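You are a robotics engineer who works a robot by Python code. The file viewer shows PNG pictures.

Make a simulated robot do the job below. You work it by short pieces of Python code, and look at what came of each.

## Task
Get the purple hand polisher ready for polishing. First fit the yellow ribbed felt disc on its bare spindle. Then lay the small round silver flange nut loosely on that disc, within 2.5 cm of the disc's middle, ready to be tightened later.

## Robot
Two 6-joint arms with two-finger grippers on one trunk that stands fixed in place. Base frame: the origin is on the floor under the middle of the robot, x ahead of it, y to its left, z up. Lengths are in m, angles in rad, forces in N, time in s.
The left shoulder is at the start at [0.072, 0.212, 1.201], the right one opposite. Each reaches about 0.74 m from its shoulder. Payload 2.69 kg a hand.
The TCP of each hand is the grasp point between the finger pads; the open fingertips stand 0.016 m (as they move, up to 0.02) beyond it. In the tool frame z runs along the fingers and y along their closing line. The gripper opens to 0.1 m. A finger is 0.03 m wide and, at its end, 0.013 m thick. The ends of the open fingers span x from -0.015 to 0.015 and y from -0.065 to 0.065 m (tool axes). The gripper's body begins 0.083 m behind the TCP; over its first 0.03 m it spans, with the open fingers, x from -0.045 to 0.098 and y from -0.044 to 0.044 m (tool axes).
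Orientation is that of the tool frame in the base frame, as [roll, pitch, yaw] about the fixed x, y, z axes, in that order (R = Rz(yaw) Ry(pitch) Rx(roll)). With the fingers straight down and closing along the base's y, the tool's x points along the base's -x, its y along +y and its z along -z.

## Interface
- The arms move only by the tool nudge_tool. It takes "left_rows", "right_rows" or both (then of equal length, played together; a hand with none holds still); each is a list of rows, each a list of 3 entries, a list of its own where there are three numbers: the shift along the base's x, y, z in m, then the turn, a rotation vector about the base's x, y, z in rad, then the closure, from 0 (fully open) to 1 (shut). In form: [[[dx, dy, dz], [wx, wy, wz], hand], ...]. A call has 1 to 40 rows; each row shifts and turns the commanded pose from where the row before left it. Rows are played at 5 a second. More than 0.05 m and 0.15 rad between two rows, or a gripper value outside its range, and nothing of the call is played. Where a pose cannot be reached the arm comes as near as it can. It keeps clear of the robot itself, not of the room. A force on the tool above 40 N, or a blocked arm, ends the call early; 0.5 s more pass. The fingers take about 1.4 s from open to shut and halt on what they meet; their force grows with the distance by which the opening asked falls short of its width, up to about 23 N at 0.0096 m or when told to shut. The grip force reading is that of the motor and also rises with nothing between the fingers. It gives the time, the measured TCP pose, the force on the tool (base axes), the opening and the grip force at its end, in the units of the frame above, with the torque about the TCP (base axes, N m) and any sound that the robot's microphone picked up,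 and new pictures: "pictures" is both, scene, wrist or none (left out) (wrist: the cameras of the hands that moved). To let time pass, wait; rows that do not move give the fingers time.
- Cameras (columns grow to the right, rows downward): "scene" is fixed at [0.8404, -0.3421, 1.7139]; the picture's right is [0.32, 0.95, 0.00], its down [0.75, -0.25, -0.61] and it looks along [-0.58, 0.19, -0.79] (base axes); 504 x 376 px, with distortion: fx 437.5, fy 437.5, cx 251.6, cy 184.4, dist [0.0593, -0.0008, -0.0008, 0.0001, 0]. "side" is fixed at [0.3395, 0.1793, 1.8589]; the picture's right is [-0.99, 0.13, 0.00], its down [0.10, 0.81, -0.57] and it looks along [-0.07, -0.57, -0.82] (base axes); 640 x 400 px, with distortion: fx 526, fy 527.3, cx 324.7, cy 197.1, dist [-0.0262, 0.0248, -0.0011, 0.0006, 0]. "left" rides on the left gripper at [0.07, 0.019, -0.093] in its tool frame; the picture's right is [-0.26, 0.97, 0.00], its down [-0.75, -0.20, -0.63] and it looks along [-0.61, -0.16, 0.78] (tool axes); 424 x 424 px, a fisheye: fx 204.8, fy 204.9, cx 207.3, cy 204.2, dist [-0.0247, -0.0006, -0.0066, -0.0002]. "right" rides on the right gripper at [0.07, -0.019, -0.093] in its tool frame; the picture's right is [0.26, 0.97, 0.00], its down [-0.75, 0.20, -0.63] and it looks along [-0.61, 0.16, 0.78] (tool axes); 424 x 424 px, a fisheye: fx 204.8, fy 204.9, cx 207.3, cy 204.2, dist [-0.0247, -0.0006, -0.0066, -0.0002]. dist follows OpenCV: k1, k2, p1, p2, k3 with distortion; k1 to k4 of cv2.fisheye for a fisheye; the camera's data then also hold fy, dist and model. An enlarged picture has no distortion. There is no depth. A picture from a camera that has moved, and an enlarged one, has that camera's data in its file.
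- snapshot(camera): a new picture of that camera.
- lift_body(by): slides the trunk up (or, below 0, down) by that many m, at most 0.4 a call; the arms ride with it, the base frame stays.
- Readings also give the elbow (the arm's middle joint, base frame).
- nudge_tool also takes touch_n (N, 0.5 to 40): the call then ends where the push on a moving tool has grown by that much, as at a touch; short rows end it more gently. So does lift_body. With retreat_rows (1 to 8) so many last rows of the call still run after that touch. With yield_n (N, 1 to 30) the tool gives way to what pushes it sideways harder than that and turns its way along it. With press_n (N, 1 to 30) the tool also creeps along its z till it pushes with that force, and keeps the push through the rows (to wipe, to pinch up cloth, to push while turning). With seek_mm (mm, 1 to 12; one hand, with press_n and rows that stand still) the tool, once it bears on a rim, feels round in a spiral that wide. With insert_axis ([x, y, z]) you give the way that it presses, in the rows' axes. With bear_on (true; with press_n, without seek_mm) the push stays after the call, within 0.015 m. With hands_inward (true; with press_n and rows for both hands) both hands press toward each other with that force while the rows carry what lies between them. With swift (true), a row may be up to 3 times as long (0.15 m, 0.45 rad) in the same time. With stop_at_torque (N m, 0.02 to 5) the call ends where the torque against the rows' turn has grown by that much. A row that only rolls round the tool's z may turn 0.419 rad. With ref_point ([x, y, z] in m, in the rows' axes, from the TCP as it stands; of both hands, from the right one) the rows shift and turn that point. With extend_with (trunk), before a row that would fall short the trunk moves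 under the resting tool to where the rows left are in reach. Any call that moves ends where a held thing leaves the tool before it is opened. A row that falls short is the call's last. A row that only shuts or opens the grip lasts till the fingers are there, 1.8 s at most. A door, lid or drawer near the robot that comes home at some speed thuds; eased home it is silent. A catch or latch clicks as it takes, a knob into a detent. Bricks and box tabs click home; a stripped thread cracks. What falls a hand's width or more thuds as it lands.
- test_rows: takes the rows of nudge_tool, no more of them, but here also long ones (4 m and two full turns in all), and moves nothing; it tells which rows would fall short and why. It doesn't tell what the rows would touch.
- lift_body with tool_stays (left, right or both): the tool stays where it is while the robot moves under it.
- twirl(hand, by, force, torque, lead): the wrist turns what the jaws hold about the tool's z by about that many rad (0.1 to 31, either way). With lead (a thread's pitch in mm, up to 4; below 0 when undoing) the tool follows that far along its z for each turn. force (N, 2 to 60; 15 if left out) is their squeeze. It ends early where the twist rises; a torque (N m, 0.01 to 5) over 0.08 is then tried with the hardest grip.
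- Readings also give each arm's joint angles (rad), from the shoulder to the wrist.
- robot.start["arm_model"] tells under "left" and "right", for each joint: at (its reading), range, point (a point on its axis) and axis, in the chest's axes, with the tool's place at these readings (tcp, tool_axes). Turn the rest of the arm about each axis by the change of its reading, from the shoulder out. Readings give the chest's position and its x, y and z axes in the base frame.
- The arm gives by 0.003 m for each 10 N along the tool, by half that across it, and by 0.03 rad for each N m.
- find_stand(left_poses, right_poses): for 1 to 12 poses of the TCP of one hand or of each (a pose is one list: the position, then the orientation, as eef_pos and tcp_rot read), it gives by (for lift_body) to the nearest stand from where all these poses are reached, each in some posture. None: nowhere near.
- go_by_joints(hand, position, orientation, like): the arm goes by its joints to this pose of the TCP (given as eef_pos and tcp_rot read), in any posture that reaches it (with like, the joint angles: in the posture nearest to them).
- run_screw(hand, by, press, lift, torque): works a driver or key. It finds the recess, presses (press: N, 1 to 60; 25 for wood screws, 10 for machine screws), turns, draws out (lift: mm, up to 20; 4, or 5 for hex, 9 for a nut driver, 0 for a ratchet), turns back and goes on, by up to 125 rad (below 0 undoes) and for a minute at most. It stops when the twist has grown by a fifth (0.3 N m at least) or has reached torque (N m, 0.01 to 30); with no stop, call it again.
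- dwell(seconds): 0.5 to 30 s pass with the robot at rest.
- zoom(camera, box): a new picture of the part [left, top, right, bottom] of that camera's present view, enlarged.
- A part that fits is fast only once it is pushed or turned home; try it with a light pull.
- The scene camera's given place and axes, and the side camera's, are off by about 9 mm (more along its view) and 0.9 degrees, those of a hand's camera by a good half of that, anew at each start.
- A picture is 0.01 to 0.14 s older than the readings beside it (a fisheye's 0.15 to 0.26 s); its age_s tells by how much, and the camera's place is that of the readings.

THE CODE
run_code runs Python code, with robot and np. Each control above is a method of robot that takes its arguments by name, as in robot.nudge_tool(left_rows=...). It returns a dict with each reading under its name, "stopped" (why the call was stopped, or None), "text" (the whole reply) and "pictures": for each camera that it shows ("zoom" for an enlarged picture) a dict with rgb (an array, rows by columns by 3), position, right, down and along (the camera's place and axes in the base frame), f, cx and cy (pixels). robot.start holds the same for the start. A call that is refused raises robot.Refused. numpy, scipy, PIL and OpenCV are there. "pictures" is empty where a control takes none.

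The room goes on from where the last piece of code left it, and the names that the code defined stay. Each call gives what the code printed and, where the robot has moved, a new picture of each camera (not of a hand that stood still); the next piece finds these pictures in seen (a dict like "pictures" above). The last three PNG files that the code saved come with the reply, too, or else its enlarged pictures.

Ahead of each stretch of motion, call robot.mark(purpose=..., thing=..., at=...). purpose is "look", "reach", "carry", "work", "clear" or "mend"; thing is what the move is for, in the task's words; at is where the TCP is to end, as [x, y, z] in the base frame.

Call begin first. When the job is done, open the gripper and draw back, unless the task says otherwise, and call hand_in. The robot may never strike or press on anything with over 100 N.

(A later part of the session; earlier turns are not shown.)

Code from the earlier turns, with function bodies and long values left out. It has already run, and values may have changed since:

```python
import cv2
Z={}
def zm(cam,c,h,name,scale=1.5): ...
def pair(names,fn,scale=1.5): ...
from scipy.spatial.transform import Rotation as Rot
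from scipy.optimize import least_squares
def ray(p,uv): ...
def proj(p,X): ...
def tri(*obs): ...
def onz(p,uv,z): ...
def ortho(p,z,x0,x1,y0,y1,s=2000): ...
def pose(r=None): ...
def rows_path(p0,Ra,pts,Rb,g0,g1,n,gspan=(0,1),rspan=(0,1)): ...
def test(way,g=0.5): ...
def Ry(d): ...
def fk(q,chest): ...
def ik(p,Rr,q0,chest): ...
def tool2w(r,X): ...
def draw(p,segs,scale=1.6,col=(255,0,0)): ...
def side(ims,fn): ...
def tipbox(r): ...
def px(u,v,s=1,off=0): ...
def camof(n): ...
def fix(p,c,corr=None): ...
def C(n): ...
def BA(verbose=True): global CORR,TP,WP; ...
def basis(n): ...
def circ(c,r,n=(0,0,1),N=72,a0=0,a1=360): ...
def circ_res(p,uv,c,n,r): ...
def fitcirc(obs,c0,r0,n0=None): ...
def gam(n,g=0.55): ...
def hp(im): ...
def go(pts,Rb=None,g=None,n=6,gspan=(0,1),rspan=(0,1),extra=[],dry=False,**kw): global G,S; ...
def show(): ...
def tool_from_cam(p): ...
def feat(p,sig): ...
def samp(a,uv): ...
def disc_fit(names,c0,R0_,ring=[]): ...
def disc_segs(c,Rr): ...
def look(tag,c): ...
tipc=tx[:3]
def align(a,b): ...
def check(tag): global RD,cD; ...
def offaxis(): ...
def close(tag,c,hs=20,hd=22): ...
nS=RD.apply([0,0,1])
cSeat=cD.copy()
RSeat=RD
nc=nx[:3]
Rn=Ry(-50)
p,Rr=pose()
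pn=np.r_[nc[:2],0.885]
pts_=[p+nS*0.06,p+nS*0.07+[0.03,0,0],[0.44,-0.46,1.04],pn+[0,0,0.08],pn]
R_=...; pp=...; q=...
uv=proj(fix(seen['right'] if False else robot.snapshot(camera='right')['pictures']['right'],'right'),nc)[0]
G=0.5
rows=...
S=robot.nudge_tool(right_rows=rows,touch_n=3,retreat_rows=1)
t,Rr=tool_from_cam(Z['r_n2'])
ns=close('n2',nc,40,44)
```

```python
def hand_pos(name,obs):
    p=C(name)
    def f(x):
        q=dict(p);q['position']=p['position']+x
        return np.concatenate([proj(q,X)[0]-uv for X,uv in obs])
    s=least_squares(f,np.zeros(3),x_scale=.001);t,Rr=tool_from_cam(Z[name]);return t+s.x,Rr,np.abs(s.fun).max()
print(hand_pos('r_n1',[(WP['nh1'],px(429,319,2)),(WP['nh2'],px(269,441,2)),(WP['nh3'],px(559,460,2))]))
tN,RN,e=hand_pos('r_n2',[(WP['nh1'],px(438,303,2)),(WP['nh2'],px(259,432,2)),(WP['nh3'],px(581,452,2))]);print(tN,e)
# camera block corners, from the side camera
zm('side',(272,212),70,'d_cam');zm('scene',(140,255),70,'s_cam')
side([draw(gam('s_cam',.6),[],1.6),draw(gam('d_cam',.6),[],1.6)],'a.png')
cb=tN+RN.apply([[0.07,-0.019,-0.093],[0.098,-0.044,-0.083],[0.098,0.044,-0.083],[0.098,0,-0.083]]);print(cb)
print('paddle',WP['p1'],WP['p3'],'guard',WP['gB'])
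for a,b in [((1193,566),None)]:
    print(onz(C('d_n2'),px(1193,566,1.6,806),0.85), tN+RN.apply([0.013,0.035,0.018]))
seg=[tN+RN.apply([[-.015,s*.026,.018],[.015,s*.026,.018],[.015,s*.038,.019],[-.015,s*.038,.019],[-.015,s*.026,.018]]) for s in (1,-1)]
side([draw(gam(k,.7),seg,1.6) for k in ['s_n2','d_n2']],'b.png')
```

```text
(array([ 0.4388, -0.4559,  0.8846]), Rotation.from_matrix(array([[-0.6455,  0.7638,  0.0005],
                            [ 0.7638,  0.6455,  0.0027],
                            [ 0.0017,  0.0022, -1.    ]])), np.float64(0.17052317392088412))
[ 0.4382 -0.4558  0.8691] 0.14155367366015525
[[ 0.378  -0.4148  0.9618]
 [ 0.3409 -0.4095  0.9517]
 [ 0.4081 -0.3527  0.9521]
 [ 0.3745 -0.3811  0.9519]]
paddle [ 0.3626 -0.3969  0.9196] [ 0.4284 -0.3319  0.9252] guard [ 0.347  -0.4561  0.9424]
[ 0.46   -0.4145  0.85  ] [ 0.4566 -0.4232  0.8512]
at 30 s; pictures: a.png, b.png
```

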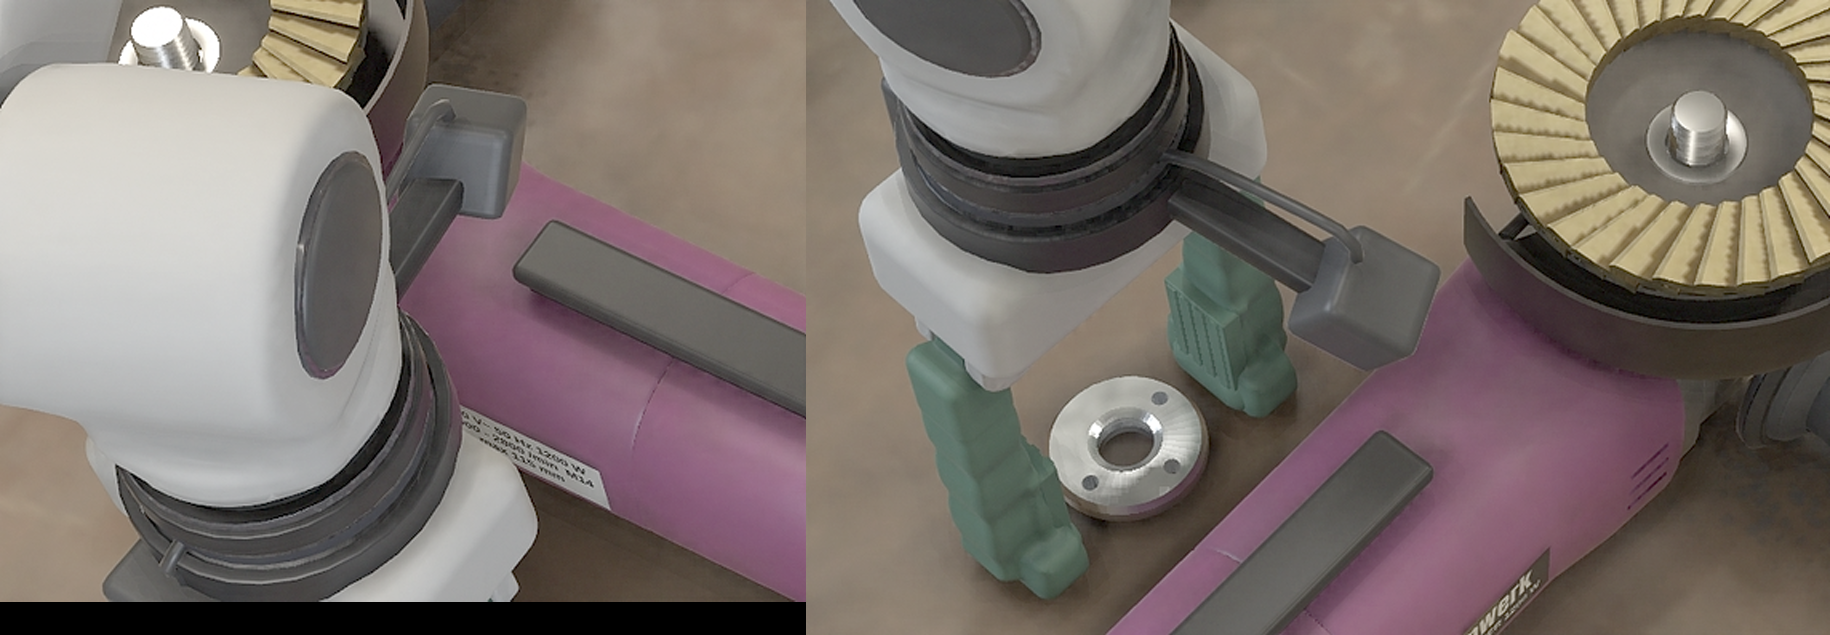

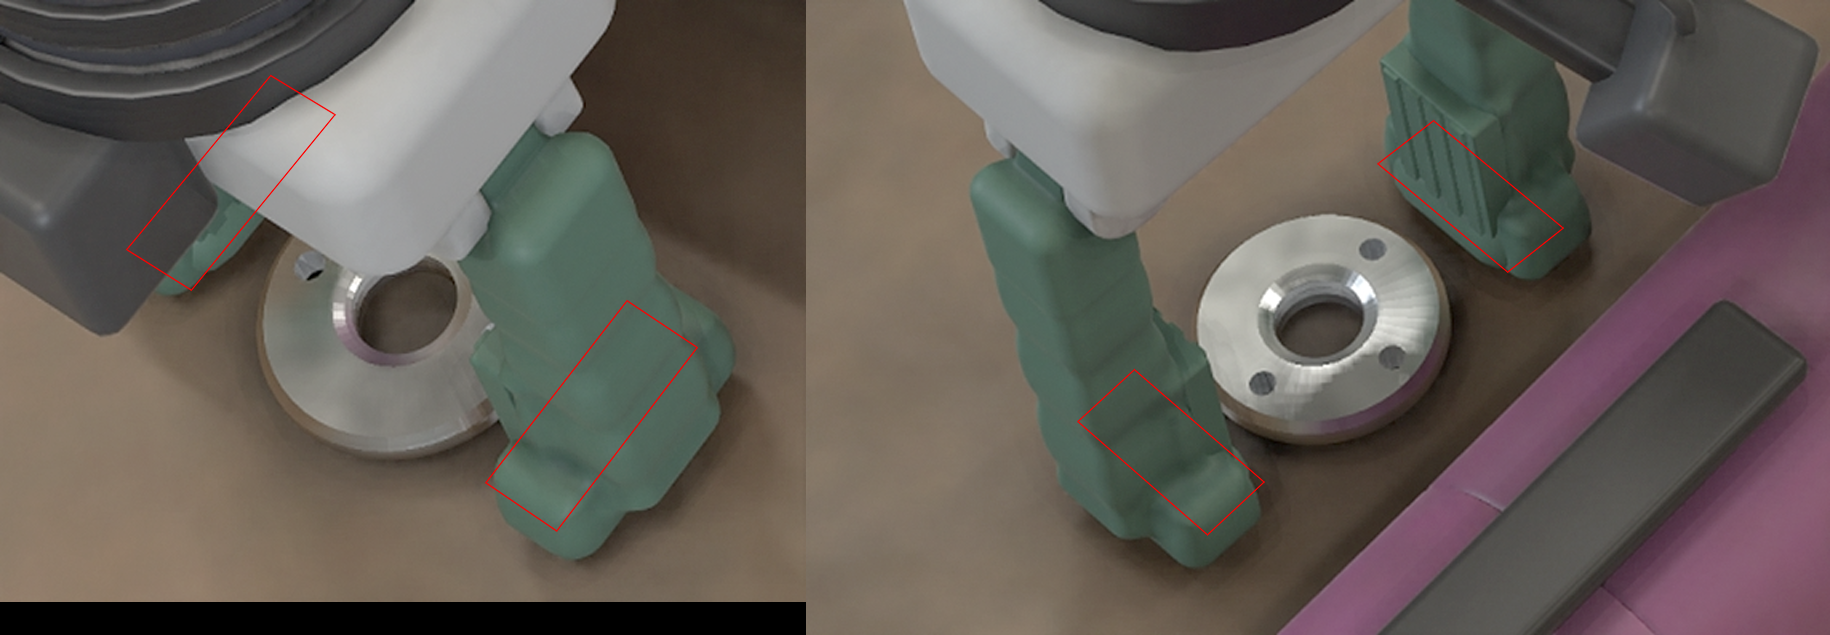

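```python
def Cadj(name,tcp):
    p=C(name);t,Rr=tool_from_cam(Z[name]);p['position']=p['position']+tcp-t;return p
pr=Cadj('r_n2',tN)
for lab,a,b in [('pad low corner',(131,280),(1494,236)),('pad top corner',(68,500),(1475,140))]:
    X,e=tri((pr,px(*a,2)),(C('d_n2'),px(*b,1.6,806)));print(lab,X,e,RN.inv().apply(X-tN))
ns=close('n3',tN+RN.apply([0,-0.028,0.018]),22,22)
zm('right',(170,175),50,'r_n3');zm('right',(258,192),50,'r_n4')
side([draw(gam('d_n3',.55),[],1.6),draw(gam('r_n3',.5),[],1.5),draw(gam('r_n4',.5),[],1.5)],'a.png')
```

```text
pad low corner [ 0.4102 -0.4659  0.854 ] [0.0, 0.0] [ 0.0103 -0.028   0.0149]
pad top corner [ 0.4102 -0.4662  0.8825] [0.0004, 0.0004] [ 0.0101 -0.0281 -0.0136]
at 30 s; pictures: none, as the robot has not moved
```

View /workdir/runs/start0/a.png

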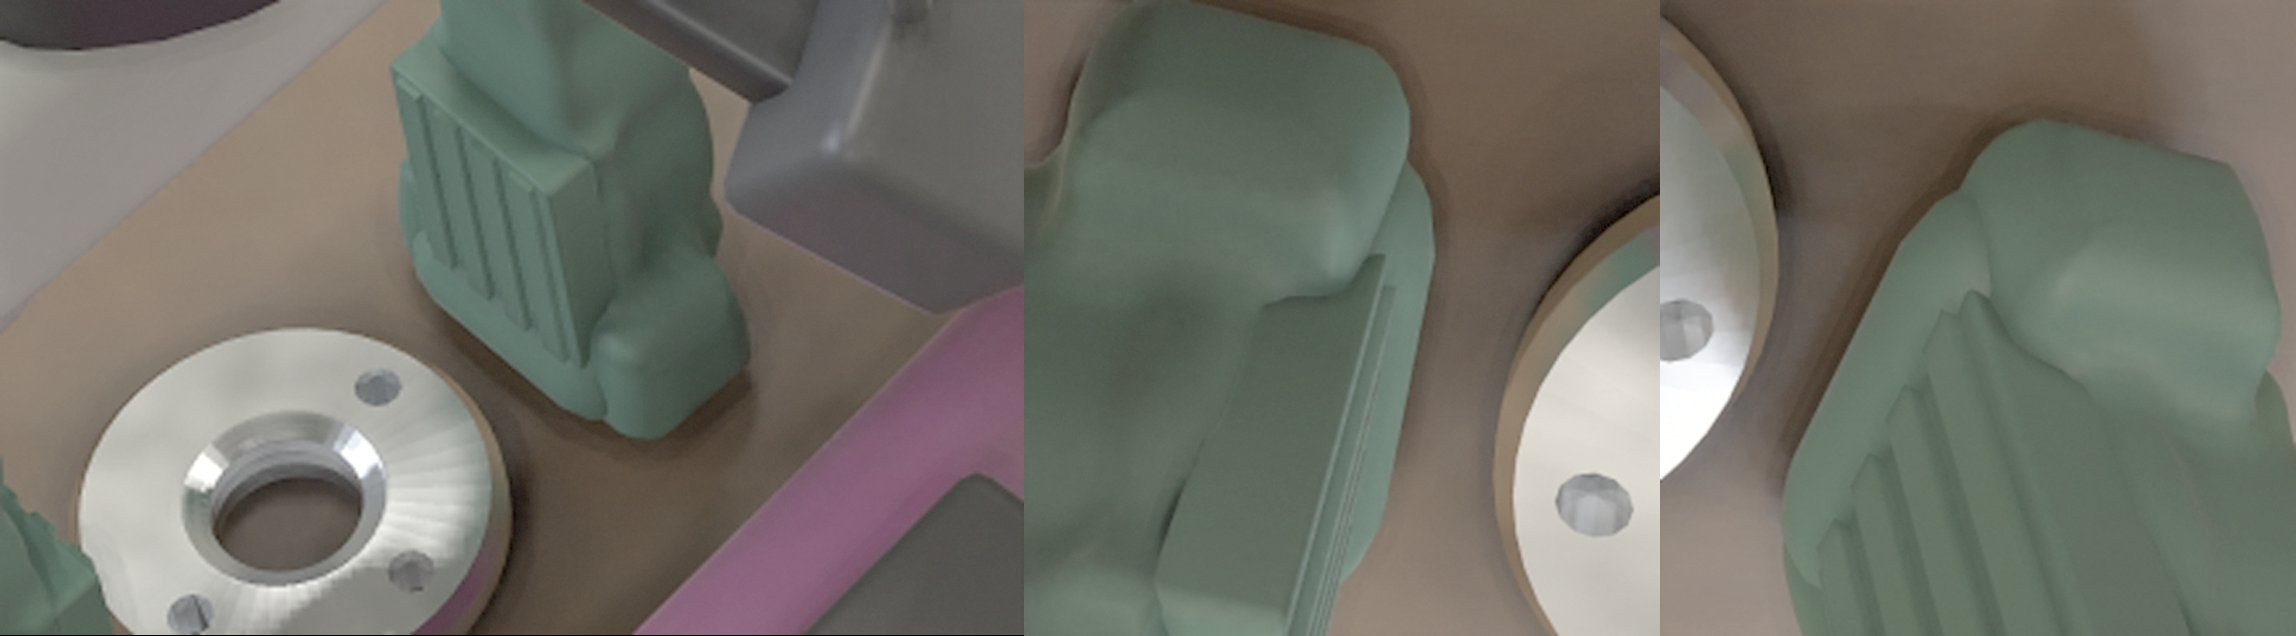

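```python
rows=[[[0.0002,-0.0004,-0.0006],[0,0,0],0.56],[[0,0,0],[0,0,0],0.62],[[0,0,0],[0,0,0],0.68],[[0,0,0],[0,0,0],1.0],[[0,0,0],[0,0,0],1.0]]
S=robot.nudge_tool(right_rows=rows);G=1.0;show()
zm('right',(212,190),110,'r_n5')
side([draw(gam('r_n5',.6),[],2)],'nb.png')
ns=close('n5',nc,30,34)
side([draw(gam(k,.7),[circ(nc,0.019)],1.6) for k in ns],'na.png')
```

```text
stopped: None t 32.1
{'eef_pos': [0.4376, -0.4565, 0.8708], 'tcp_rot': [3.141, 0.0, 2.269], 'wrist_force': [0.1, -0.6, 0.5], 'mean force': [-0.03, -0.12, 0.24], 'torque': [0.01, -0.02, -0.01], 'width': 0.0397, 'finger_force': 23.0, 'joint angles': [0.461, 0.749, 0.0, 0.691, -2.426, 1.344, -2.716], 'elbow': [0.2198, -0.3985, 1.1476]} [0.0004, 0.0003, 1.3201]
right joints allow a turn about the tool's z of: [5.585, -0.175]
at 32 s; pictures: scene, right, side, nb.png, na.png
```

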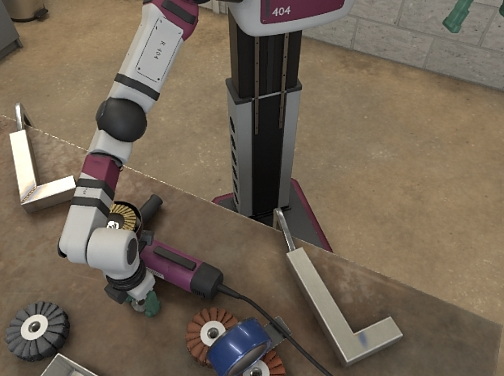

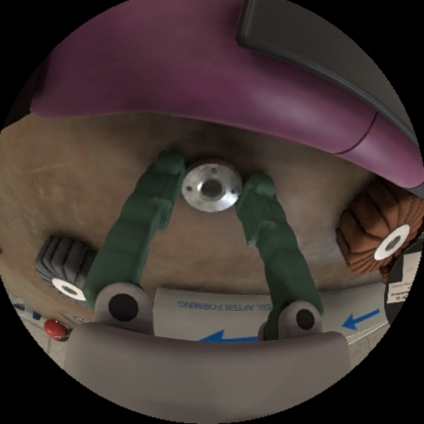

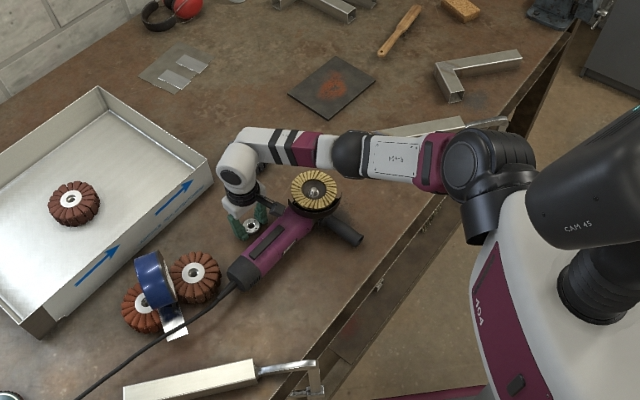

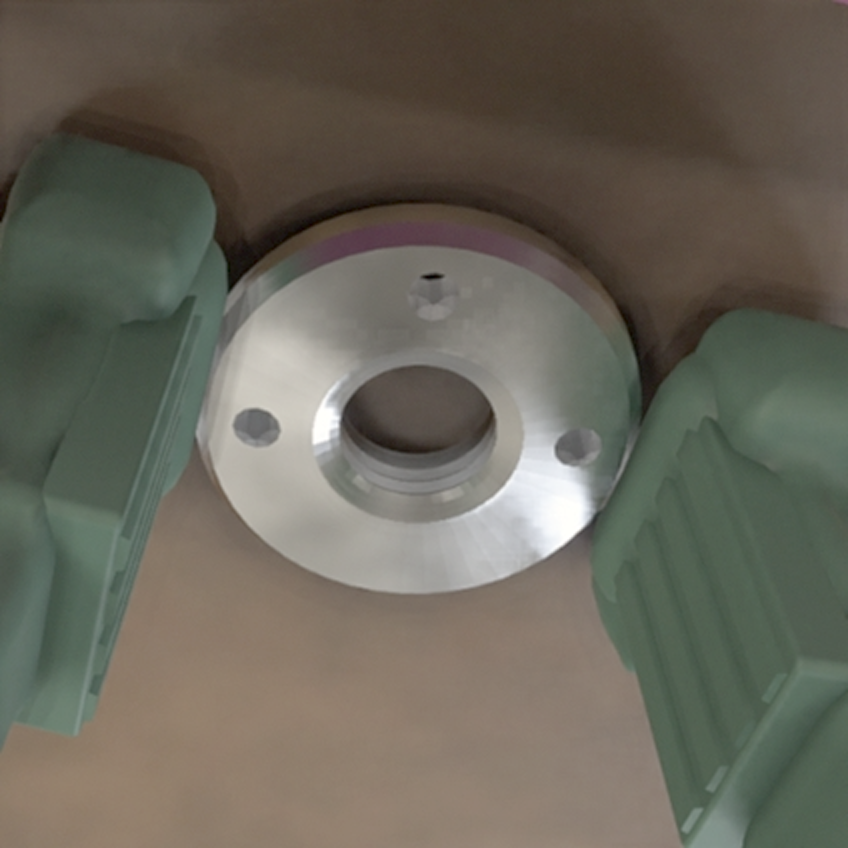

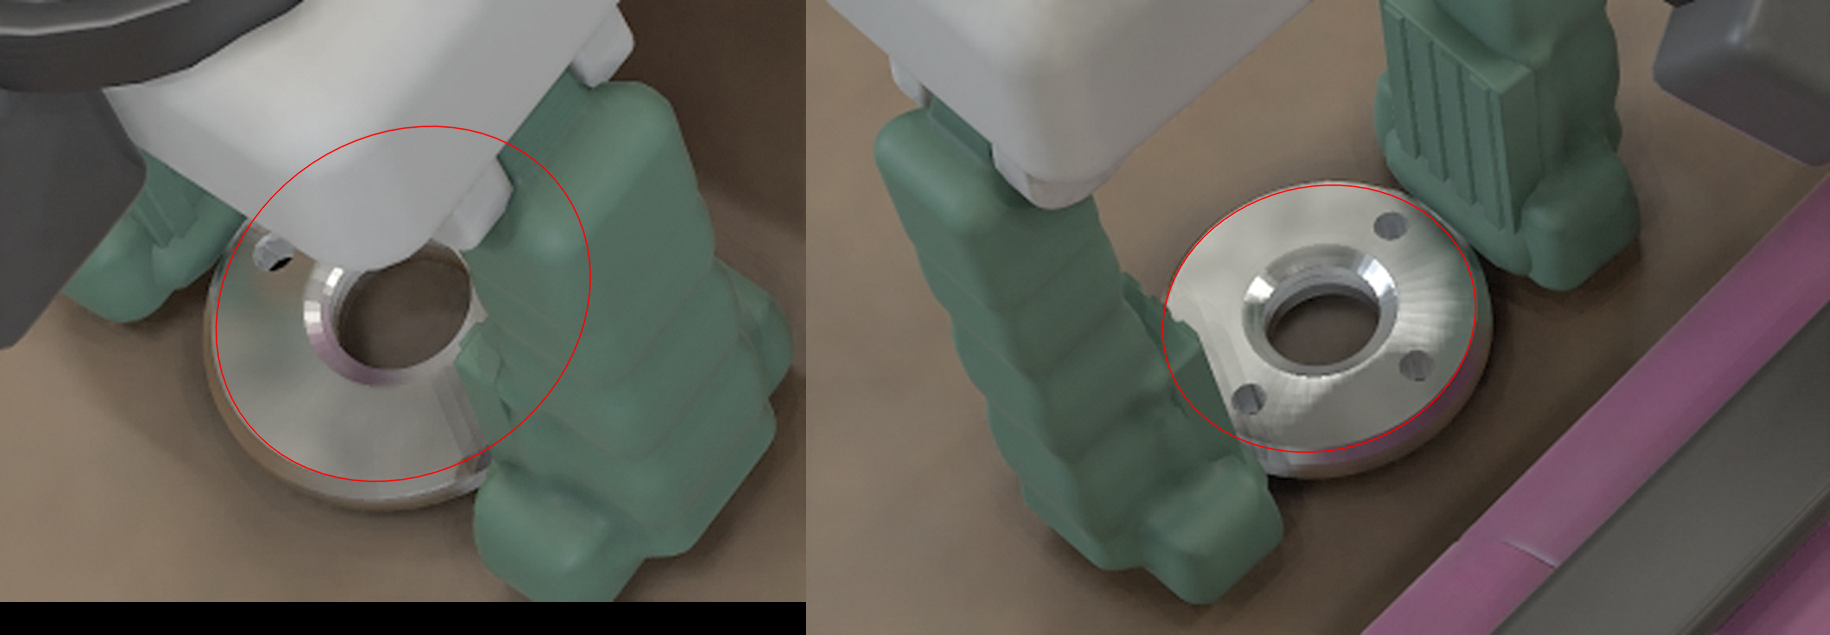

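```python
robot.mark(purpose='carry',thing='small round silver flange nut',at=(tipc+nS*0.026).tolist())
rows=[[[0,0,b],[0,0,0],1.0] for b in [0.003,0.007,0.011,0.011,0.008]]
S=robot.nudge_tool(right_rows=rows);show()
zm('right',(212,190),110,'r_n6')
side([draw(gam('r_n5',.6),[],1.8),draw(gam('r_n6',.6),[],1.8)],'nb.png')
ns=close('n6',nc+[0,0,0.04],30,34)
side([draw(gam(k,.7),[circ(nc+[0,0,0.04],0.019)],1.6) for k in ns],'na.png')
```

```text
stopped: None t 33.5
{'eef_pos': [0.4383, -0.4557, 0.9099], 'tcp_rot': [3.14, -0.001, 2.267], 'wrist_force': [0.2, -1.1, -1.1], 'torque': [-0.01, -0.04, 0.02], 'width': 0.0397, 'finger_force': 22.8, 'joint angles': [0.426, 0.81, 0.0, 0.878, -2.386, 1.482, -2.632], 'elbow': [0.2059, -0.4111, 1.1561]} [0.0005, 0.0002, 1.3201]
right joints allow a turn about the tool's z of: [5.585, -0.349]
at 33 s; pictures: scene, right, side, nb.png, na.png
```

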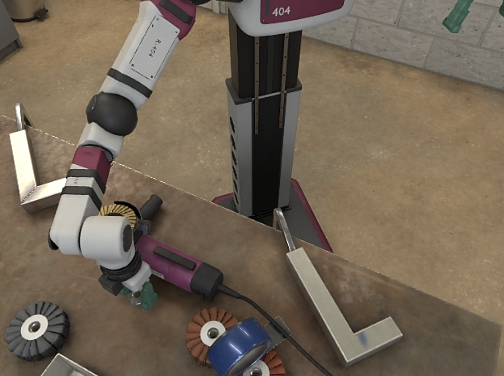

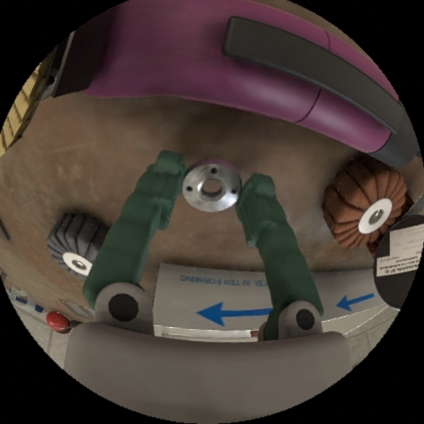

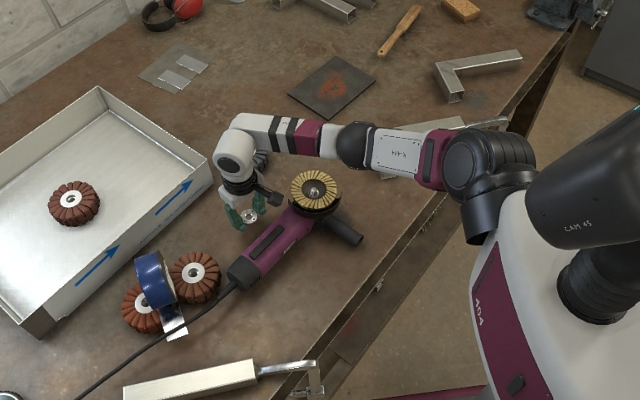

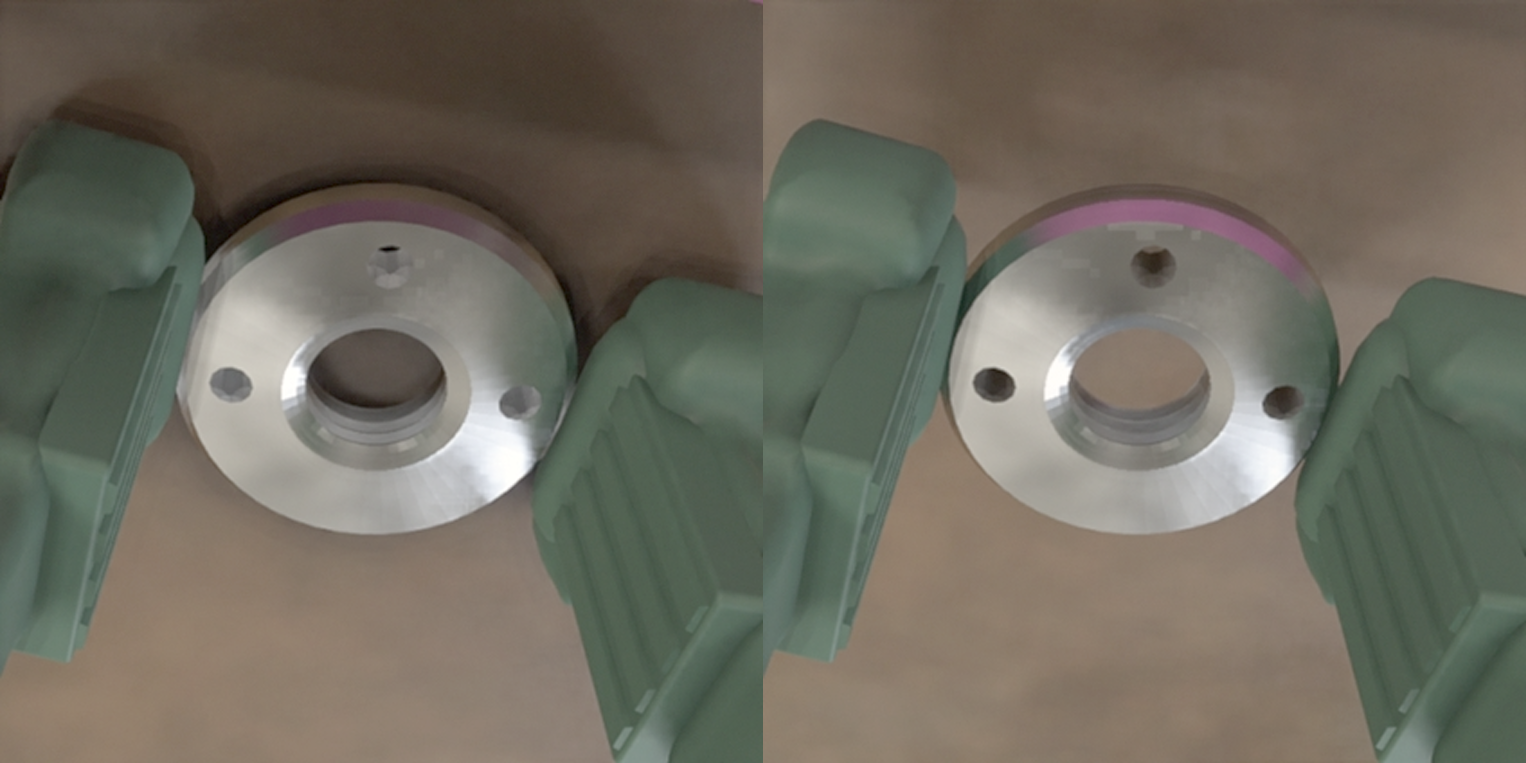

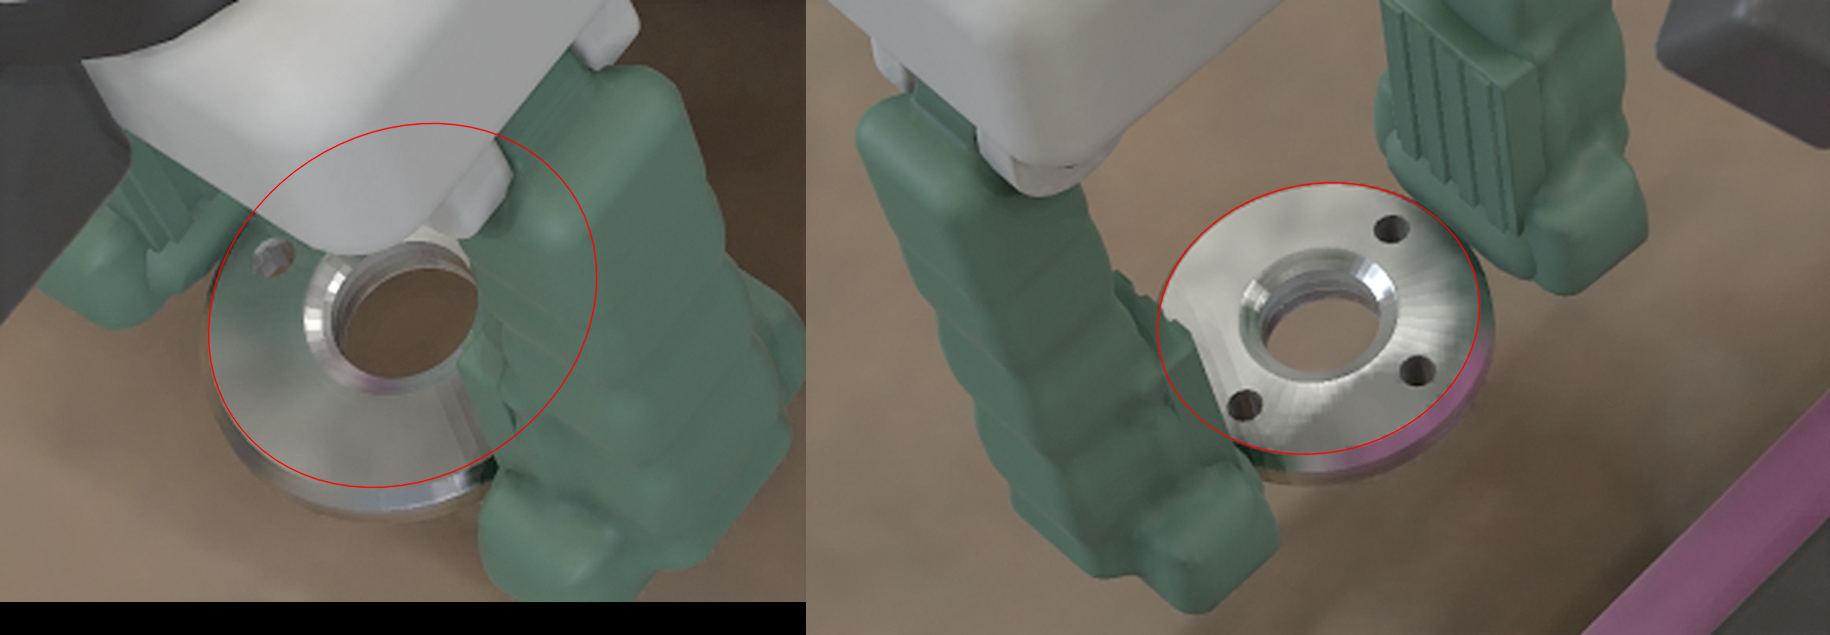

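```python
p,Rr=pose();cN=nc+[0,0,0.0398]
nS=np.array([-0.084,0.021,1]);nS/=np.linalg.norm(nS)
RT=align(np.array([0,0,1.]),nS)*Ry(-44);dR=RT*Rr.inv()
nutT=tipc+nS*0.014
pT=nutT+dR.apply(p-cN)
mid=[p+[0,0,0.085],[0.40,-0.463,1.02],pT+nS*0.06,pT]
rows=go(mid,RT,n=12,rspan=(0.25,0.9),dry=True)
pp=p.copy();R_=Rr
for r in rows:
    pp=pp+r[0];R_=Rot.from_rotvec(r[1])*R_;print('nut top',pp+(R_*Rr.inv()).apply(cN-p))
nut_t=Rr.inv().apply(cN-p)
go(mid,RT,n=12,rspan=(0.25,0.9))
ns=close('p1',nutT-nS*0.004,24,26)
side([draw(gam(k,.7),[circ(nutT,0.019,nS),circ(tipc,0.006,nS)],1.6) for k in ns],'na.png')
zm('right',(212,185),110,'r_p1')
side([draw(gam('r_p1',.6),[],2)],'nb.png')
```

```text
every row is in reach
nut top [ 0.4386 -0.4567  0.8988]
nut top [ 0.4374 -0.4569  0.9134]
nut top [ 0.4335 -0.4575  0.9326]
nut top [ 0.4239 -0.459   0.9537]
nut top [ 0.4066 -0.4614  0.9724]
nut top [ 0.3833 -0.4644  0.985 ]
nut top [ 0.3575 -0.4676  0.9912]
nut top [ 0.3322 -0.4706  0.9914]
nut top [ 0.3101 -0.4732  0.9857]
nut top [ 0.2948 -0.4751  0.9742]
nut top [ 0.2891 -0.476   0.9609]
nut top [ 0.2888 -0.4763  0.9525]
stopped: None t 36.3
{'eef_pos': [0.2862, -0.4767, 0.9727], 'tcp_rot': [3.097, 0.079, 2.37], 'wrist_force': [-0.3, -0.8, -0.7], 'torque': [0.0, 0.0, 0.0], 'width': 0.0397, 'finger_force': 22.8, 'joint angles': [-0.314, 1.328, 0.0, 1.621, -1.836, 1.194, -2.41], 'elbow': [0.0444, -0.4934, 1.2517]} [0.0006, 0.0002, 1.3201]
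right joints allow a turn about the tool's z of: [5.411, -0.524]
at 36 s; pictures: scene, right, side, na.png, nb.png
```

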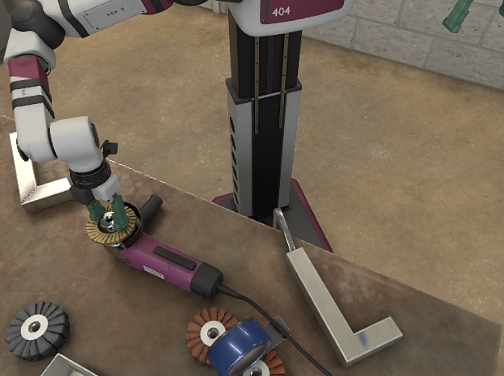

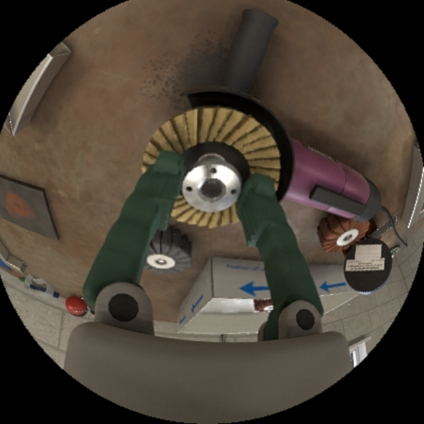

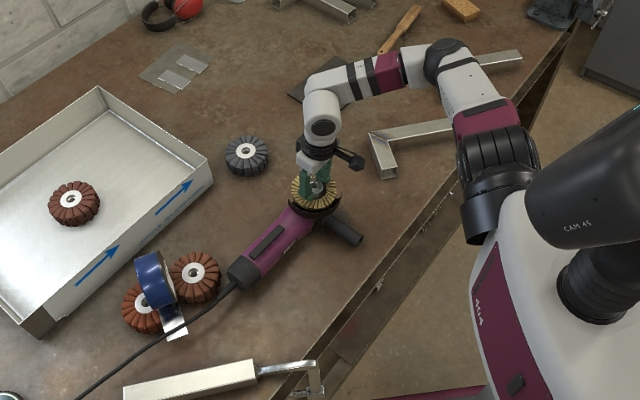

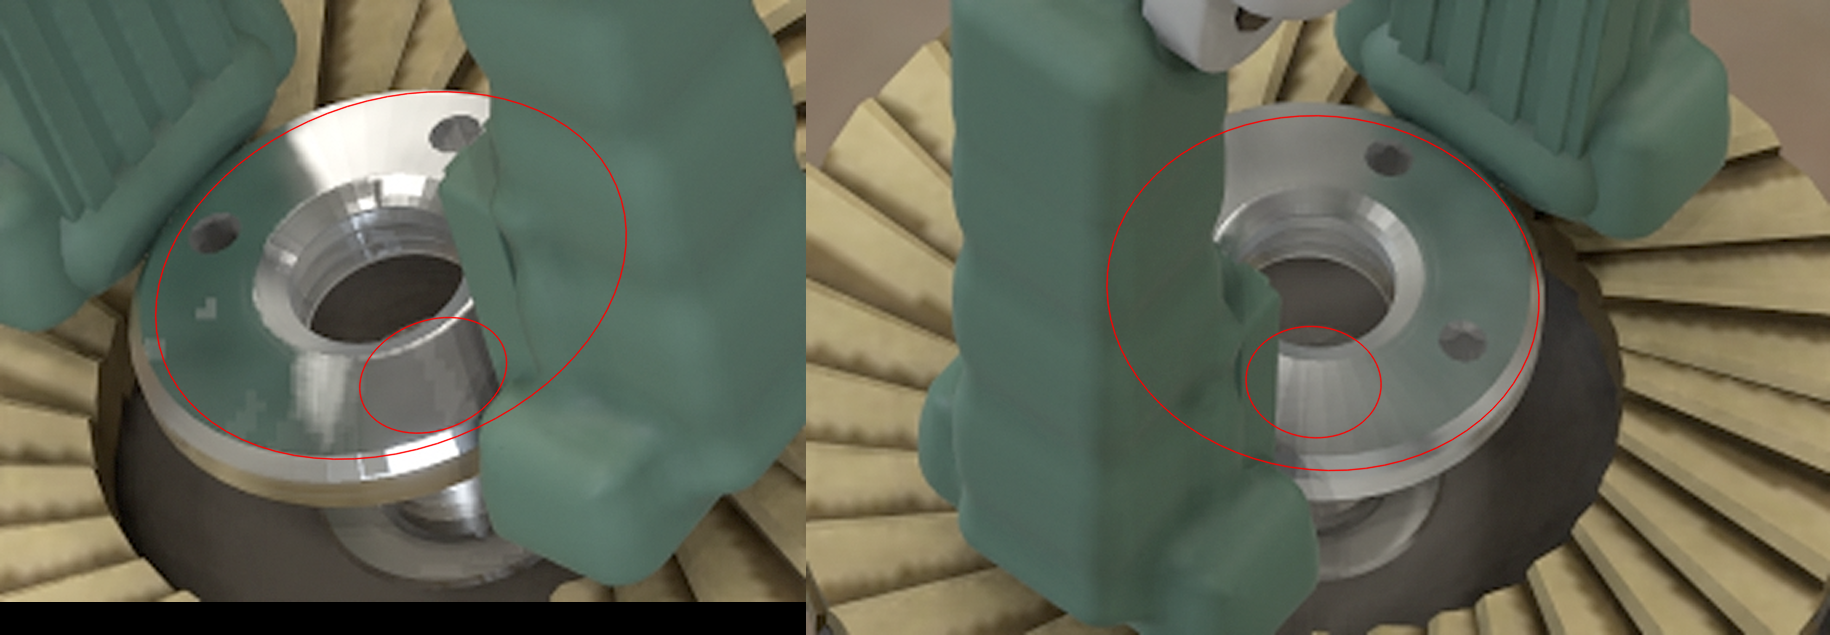

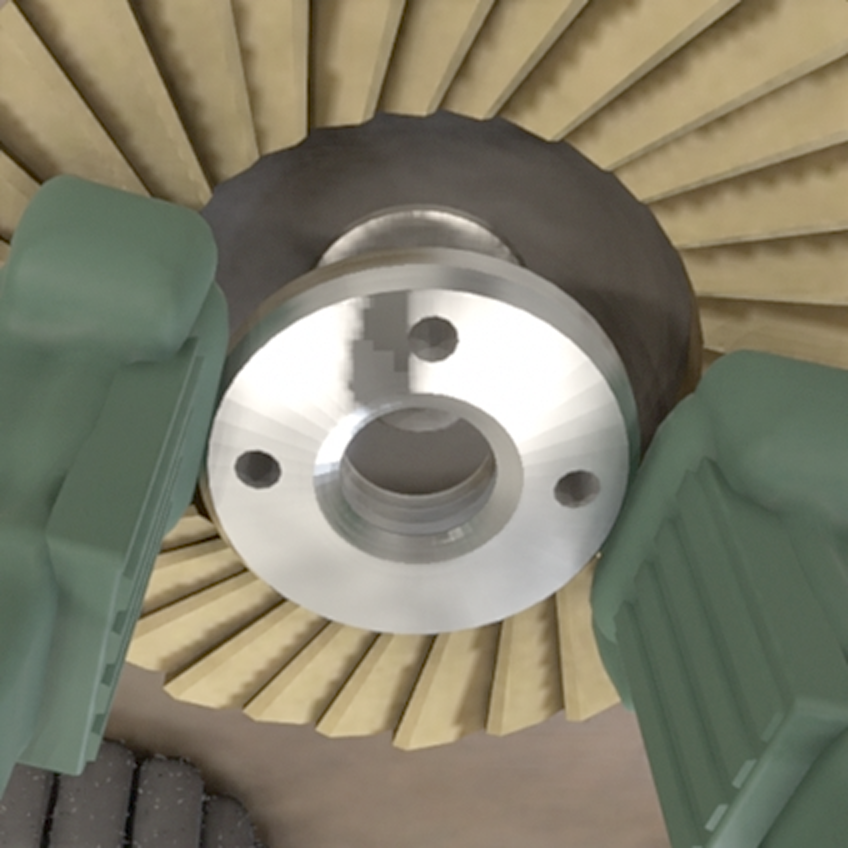

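```python
NH={k:WP[k]-nc for k in ['nh1','nh2','nh3']};print(NH, (WP['nh2']+WP['nh3'])/2-nc)
Rnut=dR
def nut_fit(obs,circs=[],Rr=None):
    Rr=Rr or Rnut
    def f(x):
        R_=Rot.from_rotvec(x[3:])*Rr;r=[]
        for k,pn,uv in obs:
            p=C(pn);X=x[:3]+R_.apply(NH[k]);r+=list((proj(p,X)[0]-uv)/p['f']*((X-p['position'])@p['along'])*1e4)
        for pn,uv,rad in circs: r.append(circ_res(C(pn),uv,x[:3],R_.apply([0,0,1]),rad)*5e3)
        return np.r_[r,x[3:]/0.01]
    s=least_squares(f,np.r_[nutT,0,0,0],x_scale=[.001]*3+[.01]*3);return s.x[:3],Rot.from_rotvec(s.x[3:])*Rr,np.abs(s.fun).max()
def rel(c,t=None):
    d=c-(tipc if t is None else t);print('top over tip',round(d@nS,4),'off axis',d-(d@nS)*nS);return d-(d@nS)*nS
cN,RNut,e=nut_fit([('nh1','s_p1',px(455,134,1.6)),('nh2','s_p1',px(213,234,1.6)),('nh1','d_p1',px(1463,341,1.6,806)),('nh2','d_p1',px(1388,158,1.6,806))]);print(cN,e,RNut.apply([0,0,1]));o=rel(cN)
side([draw(gam(k,.7),[circ(cN,0.019,nS),circ(cN,0.0095,nS)],1.6) for k in ns],'na.png')
# the same in the hand camera alone
zm('right',(212,170),170,'r_p1w')
cDh,RDh=disc_fit(['r_p1w'],cSeat,RSeat)
cNh,RNh,e=nut_fit([('nh1','r_p1',px(433,339,2)),('nh2','r_p1',px(257,469,2)),('nh3','r_p1',px(577,489,2))]);print(cNh,e)
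rel(cNh,cDh+tipc-cSeat)
```

```text
{'nh1': array([-0.0112,  0.0092,  0.0005]), 'nh2': array([-0.0091, -0.0114,  0.0003]), 'nh3': array([0.0093, 0.0114, 0.0004])} [0.0001 0.     0.0003]
[ 0.2893 -0.4772  0.9535] 2.2321154021283753 [-0.0838  0.0252  0.9962]
top over tip 0.015 off axis [ 0.0005 -0.0009  0.0001]
corr [(13895, np.float64(0.79))] hub [ 0.2915 -0.4776  0.9251] normal [-0.0988  0.0395  0.9943] spin 0.052
[ 0.2895 -0.4774  0.9539] 0.5579924997293162
top over tip 0.016 off axis [ 0.0005 -0.0001  0.    ]
at 36 s; pictures: na.png
```

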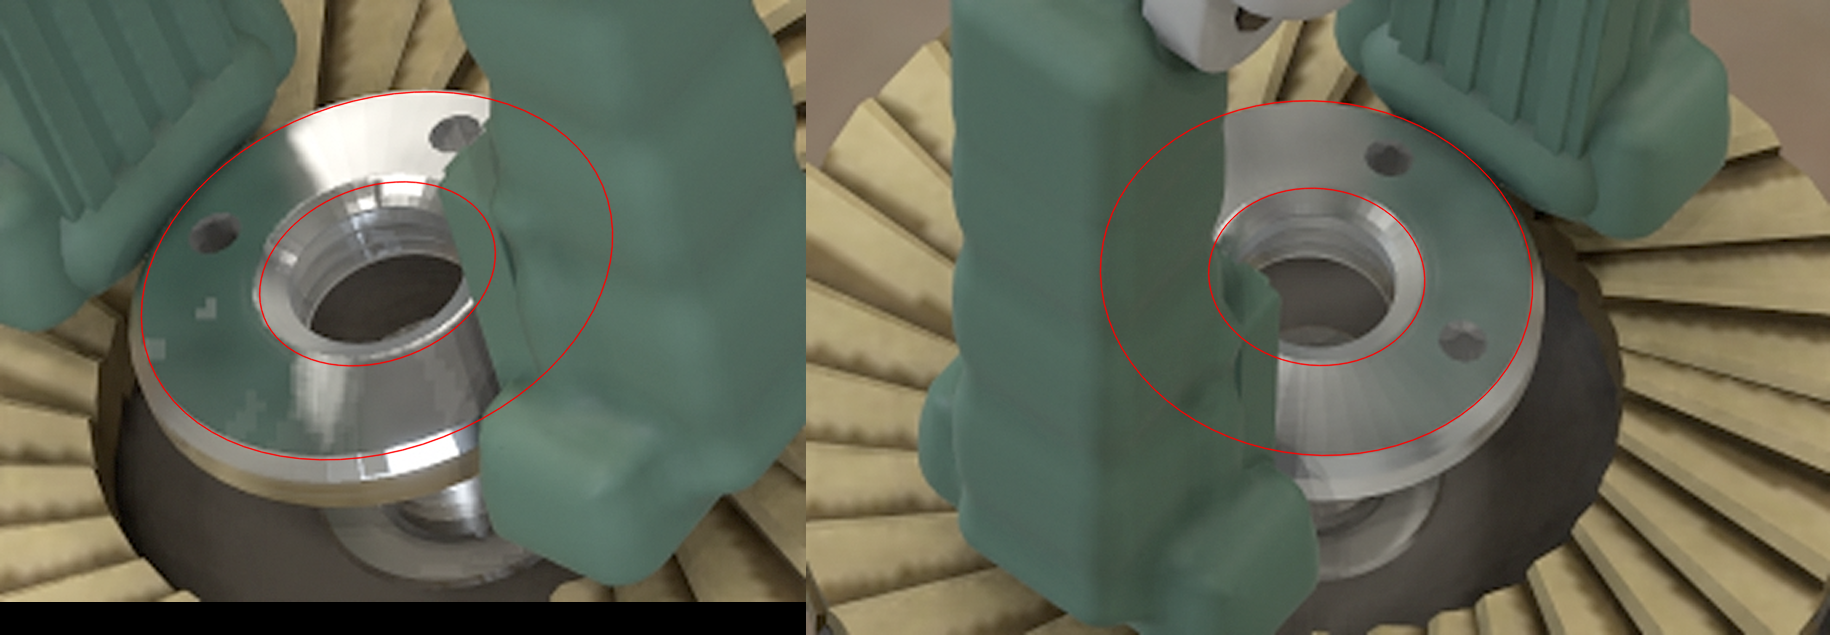

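```python
rows=[[(-o*0.85*a-nS*b).tolist(),[0,0,0],1.0] for a,b in [(0.6,0.002),(0.4,0.002),(0,0.0015),(0,0.001)]]
S=robot.nudge_tool(right_rows=rows,touch_n=3);show()
REFN={'s':('s_p1',[('nh1',px(455,134,1.6)),('nh2',px(213,234,1.6))]),'d':('d_p1',[('nh1',px(1463,341,1.6,806)),('nh2',px(1388,158,1.6,806))])}
def track(tag):
    global cN,RNut
    ns=close(tag,nutT-nS*0.004,24,26);obs=[]
    for k in ns:
        ref,fs=REFN[k[0]];A=cv2.cvtColor(Z[ref]['rgb'],cv2.COLOR_RGB2GRAY).astype(np.float32);B=cv2.cvtColor(Z[k]['rgb'],cv2.COLOR_RGB2GRAY).astype(np.float32)
        # the fingers ride with the nut: match the green parts
        a=Z[ref]['rgb'].astype(np.float32);b=Z[k]['rgb'].astype(np.float32)
        ga=np.clip((a[...,1]-a[...,0])/20,-1,1)*20+A*.3;gb=np.clip((b[...,1]-b[...,0])/20,-1,1)*20+B*.3
        x0,y0,x1,y1=(20,10,150,120) if k[0]=='s' else (385,30,520,110)
        pad=80;gbp=cv2.copyMakeBorder(gb,pad,pad,pad,pad,cv2.BORDER_REPLICATE)
        m=cv2.matchTemplate(gbp,ga[y0:y1,x0:x1],cv2.TM_CCOEFF_NORMED);j,i=np.unravel_index(m.argmax(),m.shape)
        sub=lambda l,c,r:(l-r)/(2*(l-2*c+r))
        sh=np.array([i+sub(*m[j,i-1:i+2])-pad-x0,j+sub(*m[j-1:j+2,i])-pad-y0]);print(k,'shift',sh,round(float(m.max()),3))
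        obs+=[(n,k,uv+sh) for n,uv in fs]
    cN,RNut,e=nut_fit(obs);o=rel(cN)
    side([draw(gam(k,.7),[circ(cN,0.019,nS),circ(tipc,0.006,nS)]+[circ(cN+RNut.apply(NH[h]),0.002,nS) for h in NH],1.6) for k in ns],'na.png')
    zm('right',(212,185),110,'r_'+tag);side([draw(gam('r_'+tag,.6),[],2)],'nb.png')
    return o
o=track('p2')
```

```text
stopped: None t 37.5
{'eef_pos': [0.286, -0.4756, 0.966], 'tcp_rot': [3.097, 0.079, 2.37], 'wrist_force': [-0.8, 1.3, -0.2], 'torque': [0.0, 0.0, 0.02], 'width': 0.0397, 'finger_force': 22.8, 'joint angles': [-0.309, 1.304, 0.0, 1.614, -1.859, 1.199, -2.416], 'elbow': [0.0413, -0.4882, 1.2409]} [0.0005, 0.0001, 1.3201]
right joints allow a turn about the tool's z of: [5.411, -0.524]
s_p2 shift [19.3512 16.8751] 0.958
d_p2 shift [ 9.2748 30.384 ] 0.97
top over tip 0.009 off axis [-0.001   0.0002 -0.0001]
at 37 s; pictures: scene, right, side, na.png, nb.png
```

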